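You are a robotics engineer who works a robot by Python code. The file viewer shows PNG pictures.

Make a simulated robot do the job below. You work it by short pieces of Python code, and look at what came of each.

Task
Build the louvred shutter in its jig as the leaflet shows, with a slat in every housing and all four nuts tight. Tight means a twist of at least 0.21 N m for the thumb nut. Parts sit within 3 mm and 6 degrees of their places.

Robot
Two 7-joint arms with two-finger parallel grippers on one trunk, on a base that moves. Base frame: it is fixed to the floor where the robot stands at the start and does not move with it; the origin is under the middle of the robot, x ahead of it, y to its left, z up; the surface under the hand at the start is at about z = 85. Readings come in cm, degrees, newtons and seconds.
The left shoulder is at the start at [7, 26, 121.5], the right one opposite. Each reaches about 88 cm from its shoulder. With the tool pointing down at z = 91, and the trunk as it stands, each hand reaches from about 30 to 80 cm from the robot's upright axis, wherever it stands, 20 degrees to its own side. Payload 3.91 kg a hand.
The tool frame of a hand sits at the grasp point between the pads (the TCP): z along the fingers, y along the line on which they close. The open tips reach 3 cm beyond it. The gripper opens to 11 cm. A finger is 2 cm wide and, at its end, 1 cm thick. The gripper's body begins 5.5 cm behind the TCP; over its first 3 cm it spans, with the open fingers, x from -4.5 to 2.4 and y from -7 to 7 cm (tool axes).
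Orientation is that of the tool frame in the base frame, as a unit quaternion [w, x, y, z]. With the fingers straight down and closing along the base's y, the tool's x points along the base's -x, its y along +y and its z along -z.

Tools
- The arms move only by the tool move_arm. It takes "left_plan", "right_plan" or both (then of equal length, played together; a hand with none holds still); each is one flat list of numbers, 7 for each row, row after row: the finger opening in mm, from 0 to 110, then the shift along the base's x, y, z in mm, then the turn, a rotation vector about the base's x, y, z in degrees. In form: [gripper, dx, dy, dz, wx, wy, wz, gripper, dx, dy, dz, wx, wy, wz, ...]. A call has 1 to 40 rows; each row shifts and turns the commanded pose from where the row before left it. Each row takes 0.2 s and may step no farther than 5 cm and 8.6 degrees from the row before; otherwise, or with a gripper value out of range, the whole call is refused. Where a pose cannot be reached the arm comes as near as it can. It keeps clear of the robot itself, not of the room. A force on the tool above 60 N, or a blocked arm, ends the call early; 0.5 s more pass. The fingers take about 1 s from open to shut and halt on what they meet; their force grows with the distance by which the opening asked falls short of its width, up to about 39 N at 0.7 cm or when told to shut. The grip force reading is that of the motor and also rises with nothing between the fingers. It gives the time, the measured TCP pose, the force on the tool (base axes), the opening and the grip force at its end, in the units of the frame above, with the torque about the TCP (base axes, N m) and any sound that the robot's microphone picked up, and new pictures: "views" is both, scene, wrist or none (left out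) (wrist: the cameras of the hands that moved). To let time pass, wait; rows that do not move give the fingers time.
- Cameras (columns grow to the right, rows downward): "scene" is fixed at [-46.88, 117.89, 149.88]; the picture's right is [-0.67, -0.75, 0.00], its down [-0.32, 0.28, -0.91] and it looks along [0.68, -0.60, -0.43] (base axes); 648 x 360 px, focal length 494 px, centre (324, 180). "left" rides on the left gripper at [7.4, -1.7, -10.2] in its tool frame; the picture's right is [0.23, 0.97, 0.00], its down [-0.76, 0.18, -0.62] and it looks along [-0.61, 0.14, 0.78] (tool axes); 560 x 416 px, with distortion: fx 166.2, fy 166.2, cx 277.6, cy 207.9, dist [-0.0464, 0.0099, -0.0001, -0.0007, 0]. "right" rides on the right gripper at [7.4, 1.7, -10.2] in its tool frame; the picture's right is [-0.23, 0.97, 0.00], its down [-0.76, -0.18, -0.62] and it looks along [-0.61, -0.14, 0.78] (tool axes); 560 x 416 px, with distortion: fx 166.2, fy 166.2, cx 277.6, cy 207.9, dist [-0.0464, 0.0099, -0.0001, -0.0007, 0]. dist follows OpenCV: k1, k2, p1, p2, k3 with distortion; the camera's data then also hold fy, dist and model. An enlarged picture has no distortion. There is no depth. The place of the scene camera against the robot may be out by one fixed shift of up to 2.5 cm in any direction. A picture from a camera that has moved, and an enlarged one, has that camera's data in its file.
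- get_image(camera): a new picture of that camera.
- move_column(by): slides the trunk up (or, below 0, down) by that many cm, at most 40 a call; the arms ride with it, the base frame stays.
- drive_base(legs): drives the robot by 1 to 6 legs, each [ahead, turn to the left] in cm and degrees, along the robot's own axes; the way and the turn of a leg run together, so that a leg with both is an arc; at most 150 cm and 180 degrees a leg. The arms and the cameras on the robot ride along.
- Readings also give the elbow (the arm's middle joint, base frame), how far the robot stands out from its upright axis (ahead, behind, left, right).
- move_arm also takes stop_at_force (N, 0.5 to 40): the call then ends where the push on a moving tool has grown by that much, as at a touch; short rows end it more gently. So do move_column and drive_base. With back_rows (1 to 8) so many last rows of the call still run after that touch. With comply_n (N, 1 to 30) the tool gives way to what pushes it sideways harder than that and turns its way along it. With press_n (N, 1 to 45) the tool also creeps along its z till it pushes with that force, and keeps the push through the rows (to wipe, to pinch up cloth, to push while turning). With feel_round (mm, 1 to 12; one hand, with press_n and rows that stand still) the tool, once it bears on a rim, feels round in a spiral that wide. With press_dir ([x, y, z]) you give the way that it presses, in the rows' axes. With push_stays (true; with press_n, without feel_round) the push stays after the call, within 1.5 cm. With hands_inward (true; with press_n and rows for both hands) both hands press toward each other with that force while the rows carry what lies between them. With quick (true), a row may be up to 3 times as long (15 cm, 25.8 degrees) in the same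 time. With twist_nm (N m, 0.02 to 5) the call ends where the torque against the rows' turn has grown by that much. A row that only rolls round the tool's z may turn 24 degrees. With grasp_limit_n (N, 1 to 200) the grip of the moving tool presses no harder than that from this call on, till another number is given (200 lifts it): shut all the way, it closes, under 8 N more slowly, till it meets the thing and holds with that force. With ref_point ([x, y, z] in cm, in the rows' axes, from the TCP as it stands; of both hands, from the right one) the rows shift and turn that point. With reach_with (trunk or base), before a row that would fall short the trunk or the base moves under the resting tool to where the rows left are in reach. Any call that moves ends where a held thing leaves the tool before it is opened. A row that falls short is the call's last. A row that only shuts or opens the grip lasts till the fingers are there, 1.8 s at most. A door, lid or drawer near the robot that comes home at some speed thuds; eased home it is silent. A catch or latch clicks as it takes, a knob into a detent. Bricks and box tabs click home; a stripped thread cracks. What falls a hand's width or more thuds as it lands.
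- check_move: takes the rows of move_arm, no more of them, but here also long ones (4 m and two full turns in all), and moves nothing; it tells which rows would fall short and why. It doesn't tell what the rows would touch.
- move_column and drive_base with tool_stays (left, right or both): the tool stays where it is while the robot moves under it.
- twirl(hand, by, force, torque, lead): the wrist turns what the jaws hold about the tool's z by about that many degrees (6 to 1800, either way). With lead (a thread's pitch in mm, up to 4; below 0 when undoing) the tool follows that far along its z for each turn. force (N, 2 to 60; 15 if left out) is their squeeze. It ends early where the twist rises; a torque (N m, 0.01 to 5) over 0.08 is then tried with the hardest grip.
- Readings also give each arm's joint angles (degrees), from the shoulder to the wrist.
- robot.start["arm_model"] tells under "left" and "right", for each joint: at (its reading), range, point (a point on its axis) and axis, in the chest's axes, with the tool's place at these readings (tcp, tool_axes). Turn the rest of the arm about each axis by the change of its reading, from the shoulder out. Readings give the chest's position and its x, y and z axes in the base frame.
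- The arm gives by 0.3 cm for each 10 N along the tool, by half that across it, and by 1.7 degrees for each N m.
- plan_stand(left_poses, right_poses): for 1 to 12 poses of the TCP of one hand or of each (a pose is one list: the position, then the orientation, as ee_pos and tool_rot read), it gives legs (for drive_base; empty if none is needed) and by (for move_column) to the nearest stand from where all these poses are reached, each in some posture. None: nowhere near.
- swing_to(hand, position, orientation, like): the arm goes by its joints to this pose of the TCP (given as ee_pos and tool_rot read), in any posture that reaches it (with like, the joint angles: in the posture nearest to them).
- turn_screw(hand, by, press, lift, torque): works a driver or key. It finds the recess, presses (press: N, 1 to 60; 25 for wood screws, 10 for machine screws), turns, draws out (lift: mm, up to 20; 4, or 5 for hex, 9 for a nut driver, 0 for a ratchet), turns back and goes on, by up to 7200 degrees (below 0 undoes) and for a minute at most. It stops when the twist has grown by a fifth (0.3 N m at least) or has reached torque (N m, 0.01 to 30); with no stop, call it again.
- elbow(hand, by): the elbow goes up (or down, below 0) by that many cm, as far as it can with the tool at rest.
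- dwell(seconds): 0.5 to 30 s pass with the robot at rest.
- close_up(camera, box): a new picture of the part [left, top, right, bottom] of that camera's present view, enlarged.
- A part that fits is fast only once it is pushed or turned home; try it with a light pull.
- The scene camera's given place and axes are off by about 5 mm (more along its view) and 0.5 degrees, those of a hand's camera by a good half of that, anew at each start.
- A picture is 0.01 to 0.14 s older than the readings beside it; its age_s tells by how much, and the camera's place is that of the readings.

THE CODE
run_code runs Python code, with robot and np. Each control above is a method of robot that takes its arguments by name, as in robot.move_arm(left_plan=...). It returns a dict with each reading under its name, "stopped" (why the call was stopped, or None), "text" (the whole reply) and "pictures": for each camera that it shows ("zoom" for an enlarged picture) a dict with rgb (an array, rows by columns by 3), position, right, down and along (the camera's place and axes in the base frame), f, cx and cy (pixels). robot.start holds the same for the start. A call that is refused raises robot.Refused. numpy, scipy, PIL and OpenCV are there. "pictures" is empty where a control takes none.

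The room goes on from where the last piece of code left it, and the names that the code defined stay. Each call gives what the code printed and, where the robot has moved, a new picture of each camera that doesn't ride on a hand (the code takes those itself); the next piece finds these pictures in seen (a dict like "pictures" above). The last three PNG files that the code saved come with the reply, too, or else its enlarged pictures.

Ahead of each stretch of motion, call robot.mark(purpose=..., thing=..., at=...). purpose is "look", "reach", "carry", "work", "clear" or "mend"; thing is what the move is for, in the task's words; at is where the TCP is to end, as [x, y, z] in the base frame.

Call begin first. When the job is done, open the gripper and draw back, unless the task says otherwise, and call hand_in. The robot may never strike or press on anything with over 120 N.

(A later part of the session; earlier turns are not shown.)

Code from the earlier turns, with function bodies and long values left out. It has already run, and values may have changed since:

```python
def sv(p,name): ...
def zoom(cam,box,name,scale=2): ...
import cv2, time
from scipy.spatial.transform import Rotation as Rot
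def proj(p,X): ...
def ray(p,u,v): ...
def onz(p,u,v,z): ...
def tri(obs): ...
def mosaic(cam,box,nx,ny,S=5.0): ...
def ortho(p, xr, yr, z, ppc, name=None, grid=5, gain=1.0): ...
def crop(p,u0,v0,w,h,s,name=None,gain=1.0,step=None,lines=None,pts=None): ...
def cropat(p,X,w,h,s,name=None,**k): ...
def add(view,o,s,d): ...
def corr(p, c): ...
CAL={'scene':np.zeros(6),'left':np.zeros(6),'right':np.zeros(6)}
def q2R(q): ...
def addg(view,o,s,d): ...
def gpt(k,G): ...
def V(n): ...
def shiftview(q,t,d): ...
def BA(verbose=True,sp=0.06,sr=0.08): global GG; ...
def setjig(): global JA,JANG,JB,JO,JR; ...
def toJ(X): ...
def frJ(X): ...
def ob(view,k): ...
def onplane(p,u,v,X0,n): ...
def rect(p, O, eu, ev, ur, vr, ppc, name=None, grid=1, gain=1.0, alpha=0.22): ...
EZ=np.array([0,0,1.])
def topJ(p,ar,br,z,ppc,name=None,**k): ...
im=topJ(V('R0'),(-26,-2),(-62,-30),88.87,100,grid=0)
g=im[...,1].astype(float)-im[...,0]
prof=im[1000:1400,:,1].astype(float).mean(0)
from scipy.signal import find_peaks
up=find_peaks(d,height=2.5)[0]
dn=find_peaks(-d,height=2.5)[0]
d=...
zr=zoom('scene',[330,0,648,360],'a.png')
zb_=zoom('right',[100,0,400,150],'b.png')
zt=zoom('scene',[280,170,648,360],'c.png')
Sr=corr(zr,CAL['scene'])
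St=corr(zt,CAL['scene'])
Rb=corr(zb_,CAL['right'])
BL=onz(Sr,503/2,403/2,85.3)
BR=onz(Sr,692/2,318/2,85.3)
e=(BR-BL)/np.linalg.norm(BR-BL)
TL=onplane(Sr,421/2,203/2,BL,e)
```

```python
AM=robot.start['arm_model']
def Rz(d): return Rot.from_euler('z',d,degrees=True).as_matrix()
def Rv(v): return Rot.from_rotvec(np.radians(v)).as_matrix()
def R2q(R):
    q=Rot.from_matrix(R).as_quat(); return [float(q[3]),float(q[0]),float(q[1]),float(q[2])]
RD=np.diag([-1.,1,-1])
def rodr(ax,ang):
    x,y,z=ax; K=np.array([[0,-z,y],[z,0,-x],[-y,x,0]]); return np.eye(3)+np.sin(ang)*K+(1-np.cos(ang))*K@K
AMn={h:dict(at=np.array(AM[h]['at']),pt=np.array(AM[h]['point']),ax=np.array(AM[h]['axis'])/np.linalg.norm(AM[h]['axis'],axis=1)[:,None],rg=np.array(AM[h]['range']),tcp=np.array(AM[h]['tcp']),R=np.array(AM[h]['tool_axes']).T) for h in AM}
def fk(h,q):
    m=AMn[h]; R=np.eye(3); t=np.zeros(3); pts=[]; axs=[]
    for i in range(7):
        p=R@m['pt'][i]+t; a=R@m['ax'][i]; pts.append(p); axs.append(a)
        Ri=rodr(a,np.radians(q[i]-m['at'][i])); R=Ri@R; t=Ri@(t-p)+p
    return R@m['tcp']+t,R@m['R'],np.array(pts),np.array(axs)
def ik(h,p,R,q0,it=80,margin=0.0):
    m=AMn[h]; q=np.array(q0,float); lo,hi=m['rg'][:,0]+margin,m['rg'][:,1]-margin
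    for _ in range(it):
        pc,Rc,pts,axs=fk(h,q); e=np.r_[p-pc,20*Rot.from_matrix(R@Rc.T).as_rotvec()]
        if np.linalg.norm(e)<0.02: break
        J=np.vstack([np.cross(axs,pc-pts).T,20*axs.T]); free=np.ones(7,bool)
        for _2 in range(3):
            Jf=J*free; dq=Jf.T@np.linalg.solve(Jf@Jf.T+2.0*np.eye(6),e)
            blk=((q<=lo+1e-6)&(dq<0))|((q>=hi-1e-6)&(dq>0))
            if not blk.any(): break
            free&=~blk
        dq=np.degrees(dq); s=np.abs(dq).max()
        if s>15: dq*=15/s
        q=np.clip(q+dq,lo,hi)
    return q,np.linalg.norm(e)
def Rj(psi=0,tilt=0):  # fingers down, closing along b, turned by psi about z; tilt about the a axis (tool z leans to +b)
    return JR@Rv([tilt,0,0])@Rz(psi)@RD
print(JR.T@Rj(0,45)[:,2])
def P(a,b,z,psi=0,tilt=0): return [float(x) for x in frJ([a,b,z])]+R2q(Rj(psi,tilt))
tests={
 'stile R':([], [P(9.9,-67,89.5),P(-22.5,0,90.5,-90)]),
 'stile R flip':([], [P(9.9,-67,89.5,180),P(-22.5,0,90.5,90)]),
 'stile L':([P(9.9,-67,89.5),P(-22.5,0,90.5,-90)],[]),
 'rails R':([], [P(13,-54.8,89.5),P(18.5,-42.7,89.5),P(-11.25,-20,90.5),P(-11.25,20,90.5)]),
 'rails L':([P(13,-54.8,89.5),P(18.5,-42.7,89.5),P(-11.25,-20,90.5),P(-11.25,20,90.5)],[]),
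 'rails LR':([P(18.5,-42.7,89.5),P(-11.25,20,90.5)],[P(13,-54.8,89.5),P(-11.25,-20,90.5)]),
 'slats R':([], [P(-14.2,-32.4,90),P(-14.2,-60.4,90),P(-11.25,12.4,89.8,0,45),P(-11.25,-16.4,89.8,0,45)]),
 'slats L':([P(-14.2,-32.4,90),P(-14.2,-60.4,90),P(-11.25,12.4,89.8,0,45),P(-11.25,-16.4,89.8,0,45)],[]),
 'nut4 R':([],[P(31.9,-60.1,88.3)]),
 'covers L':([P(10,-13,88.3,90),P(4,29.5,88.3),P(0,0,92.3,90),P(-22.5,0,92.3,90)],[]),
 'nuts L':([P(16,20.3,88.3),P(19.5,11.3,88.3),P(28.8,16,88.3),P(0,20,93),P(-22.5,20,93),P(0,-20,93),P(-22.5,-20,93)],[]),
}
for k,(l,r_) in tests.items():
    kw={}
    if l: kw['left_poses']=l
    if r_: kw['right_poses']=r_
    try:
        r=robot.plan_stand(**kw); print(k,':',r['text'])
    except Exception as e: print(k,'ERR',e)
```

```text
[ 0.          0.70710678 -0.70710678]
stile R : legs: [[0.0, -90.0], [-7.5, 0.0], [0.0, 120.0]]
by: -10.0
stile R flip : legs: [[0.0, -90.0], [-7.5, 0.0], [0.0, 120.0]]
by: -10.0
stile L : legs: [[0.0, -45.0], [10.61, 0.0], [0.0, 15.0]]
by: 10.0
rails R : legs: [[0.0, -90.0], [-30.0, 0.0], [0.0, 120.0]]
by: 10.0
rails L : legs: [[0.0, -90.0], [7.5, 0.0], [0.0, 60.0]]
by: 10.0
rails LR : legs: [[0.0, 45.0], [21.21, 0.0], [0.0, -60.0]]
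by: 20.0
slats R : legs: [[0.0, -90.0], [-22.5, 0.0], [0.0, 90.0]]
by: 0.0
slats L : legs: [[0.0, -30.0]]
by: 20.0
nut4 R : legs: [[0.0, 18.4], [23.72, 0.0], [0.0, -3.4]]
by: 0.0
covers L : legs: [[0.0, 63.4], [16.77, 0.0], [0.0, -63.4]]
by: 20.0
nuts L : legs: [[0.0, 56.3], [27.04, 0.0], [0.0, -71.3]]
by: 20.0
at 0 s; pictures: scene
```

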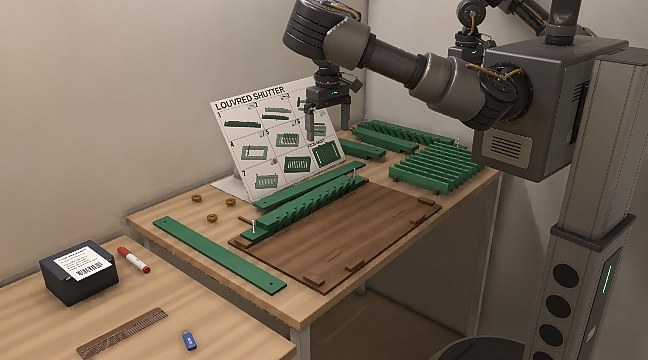

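```python
LAST=dict(robot.start)
def pose(h): return np.array(LAST[h+'_ee_pos'],float),q2R(LAST[h+'_tool_rot'])
def chk(h,wps,g=60):
    p,R=pose(h); rows=[]
    for p2,R2 in wps:
        rows+= [g]+list((np.asarray(p2)-p)*10)+list(np.degrees(Rot.from_matrix(R2@R.T).as_rotvec())); p,R=np.asarray(p2,float),R2
    return robot.check_move(**{h+'_plan':[float(x) for x in rows]})
t=time.time()
for h,w in [('right',[(frJ([9.9,-67,100]),Rj()),(frJ([9.9,-67,89.5]),Rj())]),('right',[(frJ([-22.5,0,100]),Rj(-90)),(frJ([-22.5,0,90.5]),Rj(-90))]),('left',[(frJ([-22.5,0,100]),Rj(-90)),(frJ([-22.5,0,90.5]),Rj(-90))]),('left',[(frJ([-14.2,-60.4,100]),Rj(0)),(frJ([-14.2,-60.4,90]),Rj(0))]),('left',[(frJ([18.5,-42.7,100]),Rj(0)),(frJ([18.5,-42.7,89.5]),Rj(0))]),('right',[(frJ([-14.2,-32.4,90]),Rj(0)),(frJ([-11.25,12.4,89.8]),Rj(0,45))])]:
    r=chk(h,w); print(h,r['text'],{k:v for k,v in r.items() if k not in('text','pictures')},time.time()-t)
```

```text
right right hand would fall short: row 1, 2 (row 1: joint 3, 7 at its end (1 is at the shoulder); short by 21.4 cm and 4.0 degrees; another posture of the arm reaches the last pose; with reach_with the robot looks for a place from which the rows are in reach) {'stopped': None, 'right hand would fall short': 'row 1, 2 (row 1: joint 3, 7 at its end (1 is at the shoulder); short by 21.4 cm and 4.0 degrees; another posture of the arm reaches the last pose; with reach_with the robot looks for a place from which the rows are in reach)'} 0.21779632568359375
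right right hand would fall short: row 1, 2 (row 1: the arm would meet the robot's body; short by 27.7 cm and 49.0 degrees; no clear posture reaches the last pose from here; with reach_with the robot looks for a place from which the rows are in reach) {'stopped': None, 'right hand would fall short': "row 1, 2 (row 1: the arm would meet the robot's body; short by 27.7 cm and 49.0 degrees; no clear posture reaches the last pose from here; with reach_with the robot looks for a place from which the rows are in reach)"} 0.6634340286254883
left left hand would fall short: row 1, 2 (row 1: joint 3, 4 at its end (1 is at the shoulder); short by 11.4 cm and 38.0 degrees; the last pose is in reach with the trunk moved by 10.0 cm; with reach_with the robot looks for a place from which the rows are in reach) {'stopped': None, 'left hand would fall short': 'row 1, 2 (row 1: joint 3, 4 at its end (1 is at the shoulder); short by 11.4 cm and 38.0 degrees; the last pose is in reach with the trunk moved by 10.0 cm; with reach_with the robot looks for a place from which the rows are in reach)'} 0.876054048538208
left left hand would fall short: row 1, 2 (row 1: joint 5, 7 at its end (1 is at the shoulder); short by 47.8 cm and 6.0 degrees; no clear posture reaches the last pose from here; it does with the tool turned by [-15.0, -2.0, 0.0] degrees about the base axes; with reach_with the robot looks for a place from which the rows are in reach) {'stopped': None, 'left hand would fall short': 'row 1, 2 (row 1: joint 5, 7 at its end (1 is at the shoulder); short by 47.8 cm and 6.0 degrees; no clear posture reaches the last pose from here; it does with the tool turned by [-15.0, -2.0, 0.0] degrees about the base axes; with reach_with the robot looks for a place from which the rows are in reach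)'} 1.2312312126159668
left left hand would fall short: row 1, 2 (row 1: joint 3 at its end (1 is at the shoulder); short by 3.3 cm and 1.0 degrees; another posture of the arm reaches the last pose; with reach_with the robot looks for a place from which the rows are in reach) {'stopped': None, 'left hand would fall short': 'row 1, 2 (row 1: joint 3 at its end (1 is at the shoulder); short by 3.3 cm and 1.0 degrees; another posture of the arm reaches the last pose; with reach_with the robot looks for a place from which the rows are in reach)'} 1.4265477657318115
right right hand would fall short: row 2 (row 2: joint 2, 7 at its end (1 is at the shoulder); short by 30.7 cm and 30.0 degrees; no clear posture reaches the last pose from here; with reach_with the robot looks for a place from which the rows are in reach) {'stopped': None, 'right hand would fall short': 'row 2 (row 2: joint 2, 7 at its end (1 is at the shoulder); short by 30.7 cm and 30.0 degrees; no clear posture reaches the last pose from here; with reach_with the robot looks for a place from which the rows are in reach)'} 1.8873701095581055
at 0 s; pictures: scene
```

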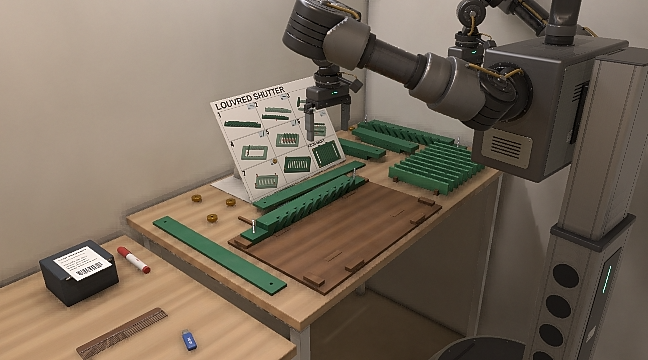

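```python
def brodr(ax,ang):
    x,y,z=ax[:,0],ax[:,1],ax[:,2]; c=np.cos(ang);s=np.sin(ang);C=1-c
    return np.stack([np.stack([c+x*x*C,x*y*C-z*s,x*z*C+y*s],-1),np.stack([y*x*C+z*s,c+y*y*C,y*z*C-x*s],-1),np.stack([z*x*C-y*s,z*y*C+x*s,c+z*z*C],-1)],1)
def bfk(h,Q):
    m=AMn[h]; N=len(Q); R=np.tile(np.eye(3),(N,1,1)); t=np.zeros((N,3)); pts=np.zeros((N,7,3)); axs=np.zeros((N,7,3))
    for i in range(7):
        p=R@m['pt'][i]+t; a=R@m['ax'][i]; pts[:,i]=p; axs[:,i]=a
        Ri=brodr(a,np.radians(Q[:,i]-m['at'][i])); R=Ri@R; t=np.einsum('nij,nj->ni',Ri,t-p)+p
    return R@m['tcp']+t,R@m['R'],pts,axs
def bik(h,Pt,Rt,Q,it=50,margin=3.0):
    m=AMn[h]; Q=Q.copy(); lo,hi=m['rg'][:,0]+margin,m['rg'][:,1]-margin; Q=np.clip(Q,lo,hi); err=np.full(len(Q),99.); act=np.arange(len(Q))
    for k in range(it):
        q=Q[act]; pc,Rc,pts,axs=bfk(h,q); E=Rt[act]@Rc.transpose(0,2,1)
        w=0.5*np.stack([E[:,2,1]-E[:,1,2],E[:,0,2]-E[:,2,0],E[:,1,0]-E[:,0,1]],-1); sn=np.linalg.norm(w,axis=1); cs=(np.trace(E,axis1=1,axis2=2)-1)/2
        w*= (np.arctan2(sn,cs)/np.maximum(sn,1e-9))[:,None]
        e=np.concatenate([Pt[act]-pc,20*w],1); err[act]=np.linalg.norm(e,axis=1); go=err[act]>0.05
        if k==it-1 or not go.any(): break
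        act=act[go];q=q[go];e=e[go]
        J=np.concatenate([np.cross(axs[go],pc[go][:,None]-pts[go]),20*axs[go]],2).transpose(0,2,1); free=np.ones(q.shape,bool)
        for _ in range(2):
            Jf=J*free[:,None]; dq=(Jf.transpose(0,2,1)@np.linalg.solve(Jf@Jf.transpose(0,2,1)+2*np.eye(6),e[...,None]))[...,0]
            free&=~(((q<=lo+1e-6)&(dq<0))|((q>=hi-1e-6)&(dq>0)))
        dq=np.degrees(dq); dq*=np.minimum(1,25/np.maximum(np.abs(dq).max(1),1e-9))[:,None]
        Q[act]=np.clip(q+dq,lo,hi)
    return Q,err
def spheres(h,Q):
    p,R,pts,axs=bfk(h,Q); C=[];r=[]
    for s in (0.3,0.55,0.8): C.append(pts[:,1]*(1-s)+pts[:,3]*s); r.append(5.0)
    C.append(pts[:,3]); r.append(6.5)
    for s in (0.33,0.66,1): C.append(pts[:,3]*(1-s)+pts[:,4]*s); r.append(4.5)
    C.append(pts[:,5]); r.append(4.5)
    sg=-1 if h=='left' else 1
    for v,rr in [((0,0,-12),4),((0,3.5,-8),3.3),((0,-3.5,-8),3.3),((8.2,1.7*sg,-11.2),2.5)]: C.append(p+R@np.array(v,float)); r.append(rr)
    return np.stack(C,1),np.array(r)
def boxd(C,lo,hi): 
    d=np.maximum(np.array(lo)-C,C-np.array(hi)); return np.linalg.norm(np.maximum(d,0),axis=-1)+np.minimum(d.max(-1),0)
def selfclear(C,r):
    d=np.minimum(boxd(C,[-3,-15,-20],[14.3,15,8]),boxd(C,[-16,-7,-100],[-5,7,6])); d=np.minimum(d,boxd(C,[-3,-9,8],[14,9,45]))
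    return (d-r).min(-1)
rng=np.random.default_rng(0)
def seeds(h,n):
    m=AMn[h]; Q=rng.uniform(m['rg'][:,0],m['rg'][:,1],(n,7)); Q[:,0]=rng.uniform(20,150,n); Q[:,3]=rng.uniform(40,130,n); Q[:,6]=rng.uniform(-100,100,n); return Q
t=time.time()
xs=np.arange(10,80,5.);ys=np.arange(-70,50,5.)
for dz in (-31,-41,-51):
    G=np.array([[x,y,dz] for x in xs for y in ys]); n=10
    Pt=np.repeat(G,n,0); Rt=np.array([Rz(180)@RD,Rz(100)@RD]*(len(Pt)//2))
    Q,e=bik('right',Pt,Rt,seeds('right',len(Pt)),margin=5)
    C,r=spheres('right',Q); ok=(e<0.1)&(selfclear(C,r)>1.5)
    M=ok.reshape(len(xs),len(ys),n).sum(-1)
    print('dz',dz,time.time()-t); print('   '+' '.join('%3d'%y for y in ys[::-1]))
    for i in range(len(xs))[::-1]: print('%2d '%xs[i]+' '.join('%3s'%(v if v else '.') for v in M[i,::-1]))
```

```text
dz -31 1.1718099117279053
    45  40  35  30  25  20  15  10   5   0  -5 -10 -15 -20 -25 -30 -35 -40 -45 -50 -55 -60 -65 -70
75   .   .   .   .   .   .   .   .   .   .   .   .   .   .   .   1   .   .   .   .   .   .   .   .
70   .   .   .   .   .   .   .   .   .   .   1   5   3   5   5   6   8   .   2   .   .   .   .   .
65   .   .   .   .   .   .   .   .   .   .   2   3   2   3   7   4   5   7   5   8   1   1   .   .
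60   .   .   .   .   .   .   .   .   .   3   3   1   1   5   2   5   6   6   4   4   4   8   .   .
55   .   .   .   .   .   .   .   .   3   5   3   1   .   5   2   8   6   6   6   7   6   5   4   2
50   .   .   .   .   .   .   .   5   3   3   3   .   5   2   1   1   7   7   7   5   8   6   4   5
45   .   .   .   .   .   .   .   4   2   1   4   2   1   3   6   .   6   6   6   8   5   7   6   6
40   .   .   .   .   .   .   .   .   2   2   3   .   3   2   3   5   7   6   4   7   7   5   4   8
35   .   .   .   .   .   .   .   1   3   1   1   3   1   2   .   .   4   5   7   6   6   5   8   4
30   .   .   .   .   .   .   .   .   1   2   2   .   .   .   .   .   .   .   8   3   6   5  10   4
25   .   .   .   .   .   .   .   .   .   3   .   .   .   .   .   .   .   .   .   6   8   5   6   8
20   .   .   .   .   .   .   .   .   .   .   .   .   .   .   .   .   .   .   .   .   4   8   5   7
15   .   .   .   .   .   .   .   .   .   .   .   .   .   .   .   .   .   .   .   .   7   4   5   7
10   .   .   .   .   .   .   .   .   .   .   .   .   .   .   .   .   .   .   .   .   5   6   5   8
dz -41 2.2879638671875
    45  40  35  30  25  20  15  10   5   0  -5 -10 -15 -20 -25 -30 -35 -40 -45 -50 -55 -60 -65 -70
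75   .   .   .   .   .   .   .   .   .   .   .   .   .   .   .   .   .   .   .   .   .   .   .   .
70   .   .   .   .   .   .   .   .   .   .   .   2   2   .   4   .   .   .   .   .   .   .   .   .
65   .   .   .   .   .   .   .   .   .   .   6   3   5   4   8   4   7   4   6   2   1   .   .   .
60   .   .   .   .   .   .   .   .   .   7   6   7   6   .   3   6   6   8   7   7   7   1   .   .
55   .   .   .   .   .   .   .   .   2   2   3   3   2   3   2   6   3   7   9   7   7   9   7   .
50   .   .   .   .   .   .   .   .   2   4   .   3   6   2   4   2   6   7   8   6   7   7   8   5
45   .   .   .   .   .   .   .   2   2   3   3   4   4   2   3   3   7   7   6   6   5   5   5   8
40   .   .   .   .   .   .   .   2   4   5   5   3   2   4   3   .   6   8   6   5   7   7   7   5
35   .   .   .   .   .   .   .   4   4   3   2   3   2   4   2   4   3   3   6   8   6   9   7   4
30   .   .   .   .   .   .   .   .   2   3   3   .   4   1   2   2   2   8   6   7   9   7   7   5
25   .   .   .   .   .   .   .   .   2   4   3   3   .   .   .   .   .   4   3   8   5   7   7   7
20   .   .   .   .   .   .   .   .   .   .   2   .   .   .   .   .   .   .   4   9   9   8   8   9
15   .   .   .   .   .   .   .   .   .   .   .   .   .   .   .   .   .   .   .   6   6   8   5   8
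10   .   .   .   .   .   .   .   .   .   .   .   .   .   .   .   .   .   .   .   8   7   9   4   5
dz -51 3.3255724906921387
    45  40  35  30  25  20  15  10   5   0  -5 -10 -15 -20 -25 -30 -35 -40 -45 -50 -55 -60 -65 -70
75   .   .   .   .   .   .   .   .   .   .   .   .   .   .   .   .   .   .   .   .   .   .   .   .
70   .   .   .   .   .   .   .   .   .   .   .   .   .   .   .   .   .   .   .   .   .   .   .   .
65   .   .   .   .   .   .   .   .   .   .   .   3   3   5   8   6   2   1   3   .   .   .   .   .
60   .   .   .   .   .   .   .   .   .   2   3   4   4   7   8   6   9   8   8   7   .   .   .   .
55   .   .   .   .   .   .   .   .   3   2   2   4   4   4   7   5   6   8   6   6   9   4   .   .
50   .   .   .   .   .   .   .   .   1   4   5   6   2   .   6   9   4   5   9   7   8   8   6   .
45   .   .   .   .   .   .   .   2   5   6   4   8   7   5   5   6   5   7   8   6   6   8   7   4
40   .   .   .   .   .   .   .   5   4   5   3   4   3   5   4   5   8   6   6   9   8   7   6  10
35   .   .   .   .   .   .   .   2   2   1   4   6   4   5   3   6   9   8   7   6   7   7   9   6
30   .   .   .   .   .   .   .   2   2   4   6   6   4   5   3   3   8   8   5   6   9   9   9   5
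25   .   .   .   .   .   .   .   1   5   3   4   5   5   2   5   6   5   5   7   7   5   9   8   5
20   .   .   .   .   .   .   .   .   4   3   3   3   5   5   .   6   5   7   5   5   7   7   7   7
15   .   .   .   .   .   .   .   .   1   3   6   4   1   2   4   8   8   5  10   9   8  10   7  10
10   .   .   .   .   .   .   .   .   2   2   .   2   4   3   3   3   5   3   8   7   8   5   7   6
at 0 s; pictures: none, as the robot has not moved
```

```python
def chest(stand):
    a,b,th,dz=stand; return frJ([a,b,121.45+dz]),JR@Rz(th)
LF0=frJ([15.7,-14.4,85.3]); LFu=frJ([31,-14.4,111.5])-LF0; LFl=np.linalg.norm(LFu); LFu/=LFl; LFn=np.cross(JB,LFu)
def envclear(C,r,stand=None,cp=None,cR=None):
    if stand is not None: cp,cR=chest(stand)
    W=C@cR.T+cp; Jc=(W-JO)@JR
    d=np.minimum(Jc[...,1]+75.3,37.5-Jc[...,0])
    Lc=np.stack([(W-LF0)@JB,(W-LF0)@LFu,(W-LF0)@LFn],-1); d=np.minimum(d,boxd(Lc,[-21.2,0,-0.3],[21.2,LFl,0.3]))
    d=d-r; dt=boxd(Jc,[-28.2,-73.7,80],[35.5,34,91.5])-r
    return np.minimum(d[...,:8].min(-1),dt[...,:8].min(-1))
def feas(h,stands,tg,n=12,margin=6):
    Pt=[];Rt=[]
    for s in stands:
        cp,cR=chest(s)
        for (a,b,z,psi,tilt) in tg:
            for k in range(n):
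                Pt.append(cR.T@(frJ([a,b,z])-cp)); Rt.append(cR.T@Rj(psi+180*(k%2),tilt))
    Q,e=bik(h,np.array(Pt),np.array(Rt),seeds(h,len(Pt)),margin=margin,it=40)
    C,r=spheres(h,Q); ok=((e<0.1)&(selfclear(C,r)>1.5)).reshape(len(stands),-1); C=C.reshape(len(stands),-1,*C.shape[1:])
    for i,s in enumerate(stands): ok[i]&=envclear(C[i],r,s)>2
    return ok.reshape(len(stands),len(tg),n).sum(-1)
TG=dict(stB=(9.9,-67,89.5,0,0),stP=(-22.5,0,90.5,-90,0),r2=(13,-54.8,89.5,0,0),r1=(18.5,-42.7,89.5,0,0),rR=(-11.25,-20,90.5,0,0),rL=(-11.25,20,90.5,0,0),s1=(-14.2,-32.4,90,0,0),s10=(-14.2,-60.4,90,0,0),g1=(-11.25,12.4,89.8,0,45),g10=(-11.25,-16.4,89.8,0,45),n4=(31.9,-60.1,88.3,0,0),cA=(10,-13,88.3,90,0))
print('now',toJ([0,0,0]).round(1),-JANG)
stands=[(a,b,th,dz) for a in (-52,-47,-42,-37) for b in (-35,-28,-21,-14,-7) for th in (20,30,40,50) for dz in (10,20)]
t=time.time(); F=feas('right',stands,list(TG.values())); print(time.time()-t)
print(list(TG))
sc=(F>0).sum(1)+0.01*np.minimum(F,4).sum(1)
for i in np.argsort(-sc)[:25]: print(stands[i],F[i])
```

```text
now [-50.6 -34.8   0. ] -7.686803878476312
7.075866460800171
['stB', 'stP', 'r2', 'r1', 'rR', 'rL', 's1', 's10', 'g1', 'g10', 'n4', 'cA']
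(-47, -14, 50, 20) [10  5  5  4  6  4  8  5  4  6  0  7]
(-52, -21, 50, 20) [9 3 8 8 5 5 5 4 4 8 0 9]
(-52, -7, 40, 20) [8 5 5 3 8 3 8 7 4 8 0 8]
(-52, -7, 30, 20) [6 5 6 4 5 6 6 9 3 3 0 8]
(-47, -7, 30, 20) [11  7  8  6  8  3  6  9  3  7  0 10]
(-47, -7, 40, 20) [6 4 8 7 5 3 6 6 3 9 0 9]
(-47, -14, 40, 20) [ 7  3 10  7  4  3  4  7  4  5  0  6]
(-42, -14, 40, 20) [7 5 9 6 6 2 4 4 5 6 0 9]
(-42, -21, 50, 20) [4 4 5 9 5 2 4 4 5 5 0 9]
(-37, -7, 40, 20) [9 2 7 8 9 4 6 9 4 5 0 6]
(-52, -14, 50, 20) [10  6 12  8  7  3  6  7  2  6  0  6]
(-42, -7, 40, 20) [ 8  3 10  6  6  4  5  5  2  6  0  9]
(-37, -14, 40, 20) [7 4 9 7 6 2 6 6 3 5 0 5]
(-37, -14, 50, 20) [8 3 8 5 4 1 6 6 7 7 0 5]
(-42, -14, 50, 20) [ 5  3  8  8  1  4  4 10  4  4  0  9]
(-42, -7, 50, 20) [12  2  8  9  2  5  2  6  5  4  0  7]
(-37, -7, 50, 20) [4 2 8 7 6 4 3 4 2 3 0 6]
(-47, -7, 50, 20) [ 8  2  8 10  2  4  8  5  2  5  0  7]
(-47, -21, 50, 20) [1 4 8 9 2 4 3 4 1 7 0 8]
(-52, -7, 50, 20) [0 6 8 7 5 7 6 5 5 6 0 8]
(-52, -7, 20, 20) [5 4 9 9 5 0 8 7 4 6 0 5]
(-47, -14, 20, 20) [6 7 9 7 6 0 3 4 4 4 0 5]
(-52, -28, 30, 20) [3 5 8 7 4 0 4 4 5 6 0 9]
(-52, -28, 50, 20) [11  7  6  8  4  0  5  7  6  3  0  9]
(-37, -28, 50, 20) [7 7 6 8 6 0 5 3 5 4 0 6]
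at 0 s; pictures: none, as the robot has not moved
```

```python
TG2=dict(cB=(4,29.5,88.3,0,0),cA=(10,-13,88.3,90,0),cF=(0,0,92.3,90,0),cN=(-22.5,0,92.3,90,0),n1=(16,20.3,88.3,0,0),n2=(19.5,11.3,88.3,0,0),n3=(28.8,16,88.3,0,0),n4=(31.9,-60.1,88.3,0,0),FL=(0,20,93,0,0),NL=(-22.5,20,93,0,0),FR=(0,-20,93,0,0),NR=(-22.5,-20,93,0,0))
stands2=[(a,b,th,dz) for a in (-42,-37,-33) for b in (-28,-21,-14,-7) for th in (-15,0,15,30) for dz in (10,20)]
t=time.time(); FL=feas('left',stands2,list(TG2.values()),n=10); FR=feas('right',stands2,list(TG2.values()),n=10); print(time.time()-t)
print(list(TG2))
Fm=np.maximum(FL,FR); sc=(Fm>0).sum(1)+0.01*np.minimum(Fm,4).sum(1)
for i in np.argsort(-sc)[:20]: print(stands2[i],FL[i],FR[i])
```

```text
7.716038703918457
['cB', 'cA', 'cF', 'cN', 'n1', 'n2', 'n3', 'n4', 'FL', 'NL', 'FR', 'NR']
(-42, -14, -15, 20) [4 7 5 4 3 5 2 0 3 2 3 4] [0 0 0 0 0 0 0 0 0 0 4 2]
(-33, -28, -15, 20) [5 5 4 0 6 7 3 0 6 6 2 4] [0 0 0 0 0 0 0 0 0 0 0 0]
(-42, -14, 0, 20) [7 2 4 5 8 6 0 0 4 7 1 0] [0 2 0 0 0 0 0 0 0 0 3 3]
(-37, -21, 0, 20) [5 6 3 8 7 6 2 0 4 8 1 0] [0 1 0 0 0 0 0 0 0 0 2 0]
(-37, -7, -15, 20) [8 4 3 1 5 4 6 0 3 0 2 0] [0 2 0 2 0 0 0 0 0 0 2 4]
(-37, -28, -15, 20) [5 6 8 0 7 5 6 0 5 5 1 1] [0 0 0 0 0 0 0 0 0 0 0 0]
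(-33, -14, -15, 20) [7 4 3 4 8 6 7 0 2 3 2 0] [0 0 0 0 0 0 0 0 0 0 1 0]
(-37, -14, -15, 20) [7 6 3 1 6 7 5 0 3 3 3 0] [0 0 0 0 0 0 0 0 0 0 2 0]
(-33, -7, -15, 20) [4 4 2 4 8 4 3 0 2 0 3 0] [0 3 0 0 0 0 0 0 0 0 2 3]
(-33, -14, 30, 20) [6 0 5 1 6 0 0 0 4 4 0 0] [0 4 2 0 0 2 0 0 0 0 4 2]
(-33, -7, 0, 20) [5 4 1 3 4 4 3 0 2 0 0 0] [0 3 3 0 0 0 0 0 0 0 2 3]
(-33, -14, 15, 20) [5 2 3 1 6 4 0 0 3 6 0 0] [0 3 4 0 0 0 0 0 0 0 1 4]
(-42, -21, 0, 20) [4 2 5 4 8 3 0 0 3 3 1 2] [0 0 0 0 0 0 0 0 0 0 3 0]
(-37, -14, 15, 20) [4 0 4 6 5 6 0 0 3 4 0 0] [0 1 1 0 0 0 0 0 0 0 3 1]
(-42, -7, 0, 20) [6 1 2 4 8 3 0 0 3 2 0 0] [0 2 3 0 0 0 0 0 0 0 1 5]
(-42, -21, -15, 20) [7 6 1 0 7 7 1 0 3 4 1 1] [0 0 0 0 0 0 0 0 0 0 0 0]
(-33, -7, 15, 20) [5 0 4 1 3 3 0 0 1 1 0 0] [0 5 2 0 0 2 0 0 0 0 2 5]
(-33, -7, 30, 20) [6 0 0 0 2 0 0 0 4 2 0 0] [0 2 1 0 2 3 1 0 3 0 4 3]
(-42, -28, -15, 20) [5 4 6 5 5 6 0 0 5 7 0 4] [0 0 0 0 0 0 0 0 0 0 0 0]
(-37, -21, 15, 20) [6 1 6 3 6 7 0 0 6 8 2 0] [0 4 2 0 0 0 0 0 0 0 4 0]
at 0 s; pictures: none, as the robot has not moved
```

```python
stands2=[(a,b,th,dz) for a in (-42,-37,-33) for b in (-28,-21,-14) for th in (-20,-10,0,10,20,30,40) for dz in (0,10,20)]
F4=feas('right',stands2,[(31.9-1.2,-60.1,88.3,0,0),(29,-60.1,88.3,0,0)],n=16,margin=4)
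for i in range(len(stands2)):
    if F4[i,0]>0: print(stands2[i],F4[i],end='; ')
```

```text
(-42, -28, 0, 0) [5 2]; (-42, -28, 10, 0) [9 4]; (-42, -28, 10, 10) [ 7 13]; (-42, -28, 20, 0) [3 6]; (-42, -28, 20, 10) [10  6]; (-42, -28, 20, 20) [5 7]; (-42, -28, 30, 0) [7 1]; (-42, -28, 30, 10) [7 9]; (-42, -28, 30, 20) [10  9]; (-42, -28, 40, 0) [6 6]; (-42, -28, 40, 10) [5 5]; (-42, -28, 40, 20) [ 8 11]; (-42, -21, 0, 0) [7 2]; (-42, -21, 10, 0) [8 7]; (-42, -21, 10, 10) [6 6]; (-42, -21, 20, 0) [7 9]; (-42, -21, 20, 10) [10 10]; (-42, -21, 20, 20) [2 7]; (-42, -21, 30, 0) [10  4]; (-42, -21, 30, 10) [10  8]; (-42, -21, 30, 20) [11 12]; (-42, -21, 40, 0) [10  7]; (-42, -21, 40, 10) [6 7]; (-42, -21, 40, 20) [ 9 11]; (-42, -14, 10, 0) [3 7]; (-42, -14, 20, 0) [8 6]; (-42, -14, 20, 10) [7 9]; (-42, -14, 30, 0) [ 9 10]; (-42, -14, 30, 10) [9 9]; (-42, -14, 30, 20) [9 4]; (-42, -14, 40, 0) [11 11]; (-42, -14, 40, 10) [7 5]; (-42, -14, 40, 20) [5 8]; (-37, -28, -10, 0) [5 3]; (-37, -28, 0, 0) [10  9]; (-37, -28, 0, 10) [8 9]; (-37, -28, 10, 0) [6 2]; (-37, -28, 10, 10) [8 8]; (-37, -28, 10, 20) [13 10]; (-37, -28, 20, 0) [2 3]; (-37, -28, 20, 10) [7 4]; (-37, -28, 20, 20) [9 8]; (-37, -28, 30, 0) [1 1]; (-37, -28, 30, 20) [14  6]; (-37, -28, 40, 0) [4 4]; (-37, -28, 40, 10) [4 5]; (-37, -28, 40, 20) [5 9]; (-37, -21, -10, 0) [6 3]; (-37, -21, 0, 0) [10  4]; (-37, -21, 0, 10) [5 8]; (-37, -21, 10, 0) [7 7]; (-37, -21, 10, 10) [ 8 10]; (-37, -21, 10, 20) [10 10]; (-37, -21, 20, 0) [3 5]; (-37, -21, 20, 10) [12  9]; (-37, -21, 20, 20) [10 12]; (-37, -21, 30, 0) [7 4]; (-37, -21, 30, 10) [5 7]; (-37, -21, 30, 20) [12 12]; (-37, -21, 40, 0) [13  5]; (-37, -21, 40, 10) [12 12]; (-37, -21, 40, 20) [10 11]; (-37, -14, 0, 0) [ 7 12]; (-37, -14, 0, 10) [4 2]; (-37, -14, 10, 0) [4 5]; (-37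, -14, 10, 10) [11  9]; (-37, -14, 20, 0) [ 7 11]; (-37, -14, 20, 10) [10  7]; (-37, -14, 20, 20) [7 9]; (-37, -14, 30, 0) [8 6]; (-37, -14, 30, 10) [8 9]; (-37, -14, 30, 20) [10  8]; (-37, -14, 40, 0) [12  8]; (-37, -14, 40, 10) [ 9 15]; (-37, -14, 40, 20) [ 6 10]; (-33, -28, -20, 0) [4 3]; (-33, -28, -10, 0) [6 7]; (-33, -28, -10, 10) [11 10]; (-33, -28, 0, 0) [1 0]; (-33, -28, 0, 10) [5 7]; (-33, -28, 0, 20) [12 10]; (-33, -28, 10, 0) [2 4]; (-33, -28, 10, 10) [8 3]; (-33, -28, 10, 20) [9 7]; (-33, -28, 20, 0) [1 5]; (-33, -28, 20, 10) [1 3]; (-33, -28, 20, 20) [2 8]; (-33, -28, 30, 0) [4 1]; (-33, -28, 30, 10) [2 3]; (-33, -28, 30, 20) [2 6]; (-33, -28, 40, 0) [3 3]; (-33, -28, 40, 10) [2 5]; (-33, -28, 40, 20) [6 6]; (-33, -21, -20, 0) [2 5]; (-33, -21, -10, 0) [10  7]; (-33, -21, -10, 10) [ 4 12]; (-33, -21, 0, 0) [6 6]; (-33, -21, 0, 10) [11  5]; (-33, -21, 0, 20) [6 8]; (-33, -21, 10, 0) [2 4]; (-33, -21, 10, 10) [ 8 10]; (-33, -21, 10, 20) [8 9]; (-33, -21, 20, 0) [3 7]; (-33, -21, 20, 10) [4 6]; (-33, -21, 20, 20) [10  9]; (-33, -21, 30, 0) [5 8]; (-33, -21, 30, 10) [4 2]; (-33, -21, 30, 20) [7 6]; (-33, -21, 40, 0) [7 6]; (-33, -21, 40, 10) [7 9]; (-33, -21, 40, 20) [9 7]; (-33, -14, -10, 10) [6 2]; (-33, -14, 0, 0) [5 8]; (-33, -14, 0, 10) [11 12]; (-33, -14, 0, 20) [4 4]; (-33, -14, 10, 0) [11  6]; (-33, -14, 10, 10) [ 5 10]; (-33, -14, 10, 20) [7 8]; (-33, -14, 20, 0) [7 3]; (-33, -14, 20, 10) [11  9]; (-33, -14, 20, 20) [8 6]; (-33, -14, 30, 0) [10  6]; (-33, -14, 30, 10) [7 7]; (-33, -14, 30, 20) [10  9]; (-33, -14, 40, 0) [ 8 11]; (-33, -14, 40, 10) [11  5]; (-33, -14, 40, 20) [10 10];
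at 0 s; pictures: none, as the robot has not moved
```

```python
def sols(h,stand,p,R,n=300,margin=4,cl=1.0,env=1.0):
    cp,cR=chest(stand); Q0=seeds(h,n); Q0[:,6]=rng.uniform(-170,170,n); Q0[:,0]=rng.uniform(-30,165,n)
    Q,e=bik(h,np.tile(cR.T@(p-cp),(n,1)),np.tile(cR.T@R,(n,1,1)),Q0,margin=margin,it=60)
    C,r=spheres(h,Q); ok=(e<0.1)&(selfclear(C,r)>cl)&(envclear(C,r,stand)>env)
    return Q[ok]
def show(h,stand,Q,k=6,key=6):
    if not len(Q): print('   none'); return
    Q=Q[np.argsort(Q[:,key])]; cp,cR=chest(stand)
    for i in np.unique(np.linspace(0,len(Q)-1,k).astype(int)):
        C,r=spheres(h,Q[i:i+1]); print('  ',Q[i].round(0),'elbowJ',toJ(cp+cR@C[0,3]).round(0),'self %.1f env %.1f'%(selfclear(C,r)[0],envclear(C,r,stand)[0]))
for stand in [(-42,-15,40,20),(-47,-12,35,20)]:
    print(stand)
    for nm,p,R in [('pick0',frJ([9.9,-67,89.5]),Rj(0)),('place-90',frJ([-22.5,0,90.5]),Rj(-90)),('pick180',frJ([9.9,-67,89.5]),Rj(180)),('place90',frJ([-22.5,0,90.5]),Rj(90))]:
        Q=sols('right',stand,p,R); print(nm,len(Q)); show('right',stand,Q,8)
```

```text
(-42, -15, 40, 20)
pick0 194
   [  38.   46.  128.   63.   78.  -32. -168.] elbowJ [  9. -44. 121.] self 14.7 env 3.8
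   [  36.   45.  125.   63.   79.  -35. -166.] elbowJ [  9. -44. 120.] self 14.6 env 3.8
   [ -1.  21.  86.  77.  18. -98. -64.] elbowJ [-10. -43. 107.] self 10.9 env 3.8
   [ 130.  127. -141.   68.  -65.  -15.   78.] elbowJ [-11. -64. 126.] self 15.5 env 1.9
   [127.  90. 142.  78.   1.  12. 130.] elbowJ [  4. -60. 138.] self 17.4 env 3.8
   [151.  90. 118.  78.   1.  12. 130.] elbowJ [  4. -60. 138.] self 17.4 env 3.8
   [  12.   90. -103.   78.    2.   12.  130.] elbowJ [  4. -59. 138.] self 17.4 env 3.8
   [  50.   90. -142.   78.    2.   12.  131.] elbowJ [  4. -59. 138.] self 17.4 env 3.8
place-90 116
   [  -7.   -0.  -45.  111.  -18. -107. -168.] elbowJ [-23. -30. 104.] self 4.8 env 5.6
   [  -7.   -0.  -45.  111.  -18. -107. -168.] elbowJ [-23. -30. 104.] self 4.8 env 5.6
   [  59.   -5. -115.  107.  -79.  -35.  -24.] elbowJ [  0.  -5. 121.] self 4.4 env 13.5
   [  63.   -8. -120.  108.  -73.  -33.  -23.] elbowJ [  0.  -4. 123.] self 4.1 env 13.5
   [  74.  -16. -135.  109.  -56.  -27.  -17.] elbowJ [ -2.   1. 129.] self 2.8 env 13.5
   [  18.    8.  -90.  109.   60. -111.  162.] elbowJ [ -9. -25. 105.] self 6.7 env 7.4
   [  11.    8.  -79.  110.   42. -109.  168.] elbowJ [-12. -27. 104.] self 6.8 env 6.4
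   [  11.    8.  -79.  110.   42. -109.  168.] elbowJ [-12. -27. 104.] self 6.8 env 6.4
pick180 235
   [  -1.   29.  108.   63.  -78.  -98. -167.] elbowJ [ -8. -48. 110.] self 12.4 env 2.1
   [ 128.  126. -143.   69.  -64.  -12. -100.] elbowJ [-11. -64. 127.] self 15.6 env 2.2
   [-40.  90. -51.  78.   1.  12. -50.] elbowJ [  4. -60. 138.] self 17.4 env 3.8
   [-11.  90. -80.  78.   1.  12. -50.] elbowJ [  4. -60. 138.] self 17.4 env 3.8
   [  40.   90. -132.   78.    2.   12.  -49.] elbowJ [  4. -59. 138.] self 17.4 env 3.8
   [  51.   90. -143.   78.    2.   12.  -49.] elbowJ [  4. -59. 138.] self 17.4 env 3.8
   [  0.  29.  74.  64.  77. -98.  67.] elbowJ [ -6. -46. 110.] self 12.3 env 3.8
   [  1.  24. 104.  72. -51. -99. 168.] elbowJ [ -8. -45. 108.] self 11.5 env 3.8
place90 89
   [  18.    8.  -90.  109.   60. -111.  -19.] elbowJ [ -9. -25. 105.] self 6.7 env 7.4
   [  18.    8.  -90.  109.   60. -111.  -18.] elbowJ [ -9. -25. 105.] self 6.7 env 7.4
   [   2.    6.  -63.  111.   15. -107.   -1.] elbowJ [-17. -30. 104.] self 6.4 env 5.6
   [ -13.  -11.  -28.  110.  -51. -110.   25.] elbowJ [-30. -28. 105.] self 1.4 env 6.9
   [  61.   -6. -117.  107.  -77.  -35.  156.] elbowJ [  0.  -5. 122.] self 4.3 env 13.5
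   [  63.   -8. -120.  108.  -73.  -33.  157.] elbowJ [  0.  -4. 123.] self 4.0 env 13.5
   [  71.  -14. -131.  109.  -60.  -29.  162.] elbowJ [ -1.  -0. 128.] self 3.1 env 13.5
   [  77.  -19. -139.  110.  -51.  -26.  165.] elbowJ [ -3.   2. 131.] self 2.3 env 13.5
(-47, -12, 35, 20)
pick0 158
   [  51.   54.  139.   49.   64.   -7. -166.] elbowJ [  4. -47. 127.] self 15.6 env 3.8
   [  16.   36.   75.   48.   66.  -82. -108.] elbowJ [ -5. -44. 114.] self 13.4 env 3.8
   [  4.  29.  82.  63. -11. -93. -37.] elbowJ [-12. -45. 110.] self 12.4 env 3.8
   [-24.  61.  25.  46. -69. -17.  66.] elbowJ [-11. -59. 125.] self 16.2 env 1.8
   [159.  99. 143.  60. -33.  17. 106.] elbowJ [ -5. -60. 134.] self 17.2 env 3.8
   [ -5.  84. -61.  62. -26.  19. 113.] elbowJ [ -4. -59. 135.] self 17.2 env 3.8
   [  45.   84. -124.   63.  -12.   22.  124.] elbowJ [ -2. -58. 136.] self 17.2 env 3.8
   [  59.   83. -143.   64.   -7.   22.  128.] elbowJ [ -1. -57. 136.] self 17.2 env 3.8
place-90 121
   [ -13.  -12.  -19.  111.  -52. -110. -168.] elbowJ [-36. -25. 105.] self 1.1 env 9.0
   [  60.    1. -113.  109.  -78.  -36.  -35.] elbowJ [ -1.  -9. 121.] self 5.7 env 13.5
   [  64.   -1. -119.  109.  -72.  -33.  -33.] elbowJ [ -1.  -7. 124.] self 5.3 env 13.5
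   [  76.  -11. -136.  111.  -52.  -28.  -27.] elbowJ [ -3.  -2. 130.] self 3.9 env 13.5
   [  17.   12.  -85.  110.   61. -111.  150.] elbowJ [-14. -26. 106.] self 7.4 env 7.6
   [   8.   11.  -70.  112.   39. -108.  158.] elbowJ [-19. -29. 104.] self 7.3 env 6.3
   [  -1.    7.  -54.  113.   12. -107.  168.] elbowJ [-24. -30. 104.] self 6.7 env 5.6
   [  -1.    7.  -54.  113.   12. -107.  168.] elbowJ [-24. -30. 104.] self 6.7 env 5.6
pick180 224
   [  -2.   38.   84.   50.  -63.  -84. -168.] elbowJ [-12. -51. 113.] self 13.7 env 2.2
   [-28.  79. -23.  59. -40.  14. -80.] elbowJ [ -6. -60. 133.] self 17.1 env 3.8
   [-16.  82. -45.  61. -30.  18. -71.] elbowJ [ -5. -60. 134.] self 17.2 env 3.8
   [  33.   84. -109.   63.  -16.   21.  -59.] elbowJ [ -3. -58. 135.] self 17.2 env 3.8
   [  59.   83. -143.   64.   -7.   22.  -52.] elbowJ [ -1. -57. 136.] self 17.2 env 3.8
   [ 53.  55. 143.  51.  61.  -2.  10.] elbowJ [  4. -47. 128.] self 15.7 env 3.8
   [ 17.  36.  76.  48.  67. -81.  70.] elbowJ [ -5. -44. 114.] self 13.5 env 3.8
   [  3.  32.  86.  59. -40. -91. 168.] elbowJ [-12. -47. 111.] self 12.9 env 3.8
place90 95
   [  17.   12.  -85.  110.   61. -111.  -30.] elbowJ [-14. -26. 106.] self 7.4 env 7.6
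   [  17.   12.  -85.  110.   61. -111.  -30.] elbowJ [-14. -26. 106.] self 7.4 env 7.6
   [  11.   11.  -75.  111.   46. -109.  -25.] elbowJ [-17. -28. 105.] self 7.4 env 6.6
   [ -10.   -3.  -33.  113.  -25. -107.    2.] elbowJ [-31. -29. 104.] self 4.2 env 6.2
   [  62.    0. -115.  109.  -76.  -35.  146.] elbowJ [ -1.  -8. 122.] self 5.6 env 13.5
   [  65.   -1. -120.  109.  -71.  -33.  147.] elbowJ [ -1.  -7. 124.] self 5.3 env 13.5
   [  77.  -12. -139.  111.  -50.  -27.  154.] elbowJ [ -3.  -1. 131.] self 3.7 env 13.5
   [  80.  -15. -143.  112.  -44.  -26.  156.] elbowJ [ -4.   0. 133.] self 3.1 env 13.5
at 0 s; pictures: none, as the robot has not moved
```

```python
def upseeds(h,n):
    Q=np.zeros((n,7)); Q[:,0]=rng.uniform(40,160,n);Q[:,1]=rng.uniform(-10,80,n);Q[:,2]=rng.uniform(-140,-40,n);Q[:,3]=rng.uniform(50,130,n);Q[:,4]=rng.uniform(-80,0,n);Q[:,5]=rng.uniform(-40,40,n);Q[:,6]=rng.uniform(-100,100,n); return Q
def jm(h,Q,n=6):
    rg=AMn[h]['rg']; return np.minimum(Q-rg[:,0],rg[:,1]-Q)[...,:n].min(-1)
def marg(h,stands,tg,n=16,env=0.5):
    Pt=[];Rt=[]
    for s in stands:
        cp,cR=chest(s)
        for (a,b,z,psi,tilt) in tg:
            p=cR.T@(frJ([a,b,z])-cp); Rs=[cR.T@Rj(psi,tilt),cR.T@Rj(psi+180,tilt)]
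            for k in range(n): Pt.append(p); Rt.append(Rs[k%2])
    Pt=np.array(Pt);Rt=np.array(Rt)
    Q,e=bik(h,Pt,Rt,upseeds(h,len(Pt)),margin=0,it=30)
    best=np.full(len(Q),-1.)
    for mg in (0,6,12,18,24):
        if mg: Q,e=bik(h,Pt,Rt,Q,margin=mg,it=12)
        C,r=spheres(h,Q); ok=((e<0.1)&(selfclear(C,r)>2)&(np.abs(Q[:,5])<80)&(Q[:,2]<0)).reshape(len(stands),-1); C=C.reshape(len(stands),-1,*C.shape[1:])
        for i,s in enumerate(stands): ok[i]&=envclear(C[i],r,s)>env
        best=np.where(ok.ravel(),np.maximum(best,jm(h,Q)),best)
    return best.reshape(len(stands),len(tg),n).max(-1)
stands=[(a,b,th,20) for a in (-55,-51,-47,-43) for b in (-20,-15,-10,-5) for th in (25,35,45)]
t=time.time(); F=marg('right',stands,list(TG.values()),n=10); print(time.time()-t)
print(list(TG))
sc=F[:,:10].min(1)+0.1*np.minimum(F[:,:10],20).mean(1)
for i in np.argsort(-sc)[:20]: print(stands[i],F[i].round(0))
```

```text
3.676093578338623
['stB', 'stP', 'r2', 'r1', 'rR', 'rL', 's1', 's10', 'g1', 'g10', 'n4', 'cA']
(-55, -10, 45, 20) [20. 22. 45. 44. 20. 25. 20. 25. 43. 32. -1. 30.]
(-51, -5, 35, 20) [24. 18. 48. 37. 19. 21. 19. 24. 41. 31. -1. 34.]
(-55, -15, 45, 20) [44. 24. 55. 31. 22. 20. 18. 36. 50. 31. -1. 34.]
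(-51, -10, 45, 20) [40. 18. 24. 47. 16. 24. 16. 25. 40. 28. -1. 35.]
(-55, -10, 35, 20) [24. 18. 36. 25. 25. 15. 21. 24. 51. 34. -1. 31.]
(-51, -10, 35, 20) [43. 20. 47. 38. 18. 14. 17. 25. 47. 30. -1. 26.]
(-51, -15, 45, 20) [24. 22. 58. 45. 18. 20. 14. 35. 46. 27. -1. 32.]
(-47, -5, 35, 20) [24. 14. 35. 40. 15. 18. 16. 24. 37. 27. -1. 25.]
(-47, -10, 35, 20) [42. 19. 50. 40. 16. 13. 14. 33. 43. 26. -1. 30.]
(-47, -10, 45, 20) [24. 18. 46. 51. 13. 24. 13. 39. 37. 26. -1. 36.]
(-47, -5, 45, 20) [28. 14. 57. 55. 12. 25. 17. 24. 32. 28. -1. 33.]
(-55, -20, 45, 20) [24. 24. 34. 40. 25. 12. 17. 30. 51. 31. -1. 30.]
(-47, -15, 45, 20) [24. 20. 57. 47. 12. 18. 12. 25. 43. 25. -1. 32.]
(-43, -5, 35, 20) [37. 12. 52. 45. 11. 15. 13. 29. 35. 25. -1. 27.]
(-51, -5, 25, 20) [19. 18. 38. 34. 24. 10. 21. 30. 48. 33. -1. 30.]
(-47, -5, 25, 20) [35. 18. 34. 36. 19. 10. 17. 36. 44. 29. -1. 30.]
(-43, -15, 45, 20) [38. 15. 26. 26. 12. 15. 10. 38. 41. 23. -1. 33.]
(-43, -10, 45, 20) [12. 16. 41. 53. 10. 19. 12. 27. 35. 24. -1. 24.]
(-43, -5, 45, 20) [37. 12. 36. 59. 10. 24. 15. 25. 30. 26. -1. 29.]
(-51, -20, 45, 20) [56. 21. 24. 37. 21.  9. 14. 25. 51. 28. -1. 33.]
at 0 s; pictures: none, as the robot has not moved
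```

```python
def upd(r):
    for k,v in r.items():
        if k not in('pictures','text'): LAST[k]=v
    return r
def brief(r,h='right'):
    print('stopped:',r['stopped'],'| t',r.get('clock'),'| J',toJ(r[h+'_ee_pos']).round(2),'F',r[h+'_contact_force'],'T',r[h+'_wrist_torque'],'w',r[h+'_gripper_width'],'gf',r[h+'_finger_force'],'q',r[h+'_joint angles'])
def mark(purpose,thing,at): robot.mark(purpose=purpose,thing=thing,at=[round(float(x),1) for x in at])
S1=(-50,-12.5,43,20); tgt=frJ([S1[0],S1[1],0]); hd=S1[2]+JANG
d=np.degrees(np.arctan2(tgt[1],tgt[0])); L=float(np.hypot(*tgt[:2])); print(tgt,d,L,hd)
mark('reach','second stile',frJ([9.9,-67,88.6]))
r=upd(robot.move_column(by=20)); print(r['text'])
for c in ['left','right']:
    p=robot.get_image(camera=c)['pictures'][c]; t_,R_=pose(c); print(c,(R_.T@(p['position']-t_)).round(2),(R_.T@p['right']).round(4),(R_.T@p['along']).round(4))
r=upd(robot.drive_base(legs=[[0,round(d,1)],[round(L,1),0],[0,round(hd-d,1)]])); print(r['text'])
for c in ['left','right']:
    p=robot.get_image(camera=c)['pictures'][c]; t_,R_=pose(c); print(c,(R_.T@(p['position']-t_)).round(2),(R_.T@p['right']).round(4),(R_.T@p['along']).round(4)); sv(p,c+'.png')
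```

```text
[-2.4180074  22.20317921  0.        ] 96.21522623214246 22.334456040452164 50.68680387847631
clock: 3.0
left_ee_pos: [45.48, 34.77, 128.33]
left_tool_rot: [0.0, 0.0, 1.0, 0.001]
left_contact_force: [0.5, -0.3, 0.2]
left_wrist_torque: [-0.02, 0.01, -0.01]
left_gripper_width: 10.99
left_finger_force: 0.0
left_joint angles: [125.2, 49.3, -112.9, 117.9, -83.7, 21.9, 155.3]
left_elbow: [29.7, 52.71, 155.79]
right_ee_pos: [31.37, -3.89, 135.52]
right_tool_rot: [-0.001, 0.001, 1.0, -0.001]
right_contact_force: [0.0, 0.0, -0.7]
right_wrist_torque: [0.0, 0.02, 0.0]
right_gripper_width: 11.0
right_finger_force: 0.0
right_joint angles: [120.4, 6.4, -74.1, 128.9, -83.8, 35.1, -141.2]
right_elbow: [39.49, -27.34, 161.12]
trunk travel left (down, up): [-92.5, 1.5]
robot x, y, heading: [0.02, -0.26, 0.1]
stands out: [50.5, 28.4, 60.4, 35.1]
chest position: [0.11, -0.02, 141.31]
chest axes: [[1.0, 0.0, -0.0005], [0.0, 1.0, -0.0003], [0.0005, 0.0003, 1.0]]
left [  7.31  -1.89 -10.16] [0.2272 0.9738 0.0028] [-0.6061  0.1391  0.7831]
right [  7.29   1.53 -10.15] [-0.224   0.9746 -0.0021] [-0.607  -0.1378  0.7827]
clock: 11.5
left_ee_pos: [-2.5, 79.23, 128.38]
left_tool_rot: [-0.001, -0.442, 0.897, 0.0]
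left_contact_force: [-0.2, -0.2, -0.7]
left_wrist_torque: [0.0, -0.04, -0.02]
left_gripper_width: 10.99
left_finger_force: 0.1
left_joint angles: [125.2, 49.2, -112.7, 117.8, -83.9, 22.0, 155.3]
left_elbow: [-26.5, 77.98, 155.92]
right_ee_pos: [19.5, 44.49, 135.5]
right_tool_rot: [-0.001, -0.44, 0.898, 0.0]
right_contact_force: [-0.1, -0.4, -0.8]
right_wrist_torque: [0.0, 0.01, 0.02]
right_gripper_width: 11.0
right_finger_force: 0.3
right_joint angles: [120.4, 6.3, -74.1, 128.8, -83.8, 35.0, -141.2]
right_elbow: [42.49, 36.56, 161.08]
trunk travel left (down, up): [-92.3, 1.7]
robot x, y, heading: [-2.8, 21.8, 52.2]
stands out: [50.5, 28.4, 60.3, 35.1]
chest position: [-2.77, 22.05, 141.25]
chest axes: [[0.6109, 0.7917, -0.0003], [-0.7917, 0.6109, 0.0003], [0.0004, 0.0, 1.0]]
left [  7.36  -1.72 -10.39] [0.2247 0.9744 0.0016] [-0.6097  0.1393  0.7803]
right [  7.4    1.75 -10.3 ] [-0.2241  0.9746  0.0011] [-0.6077 -0.1406  0.7816]
at 11 s; pictures: scene, left.png, right.png
```

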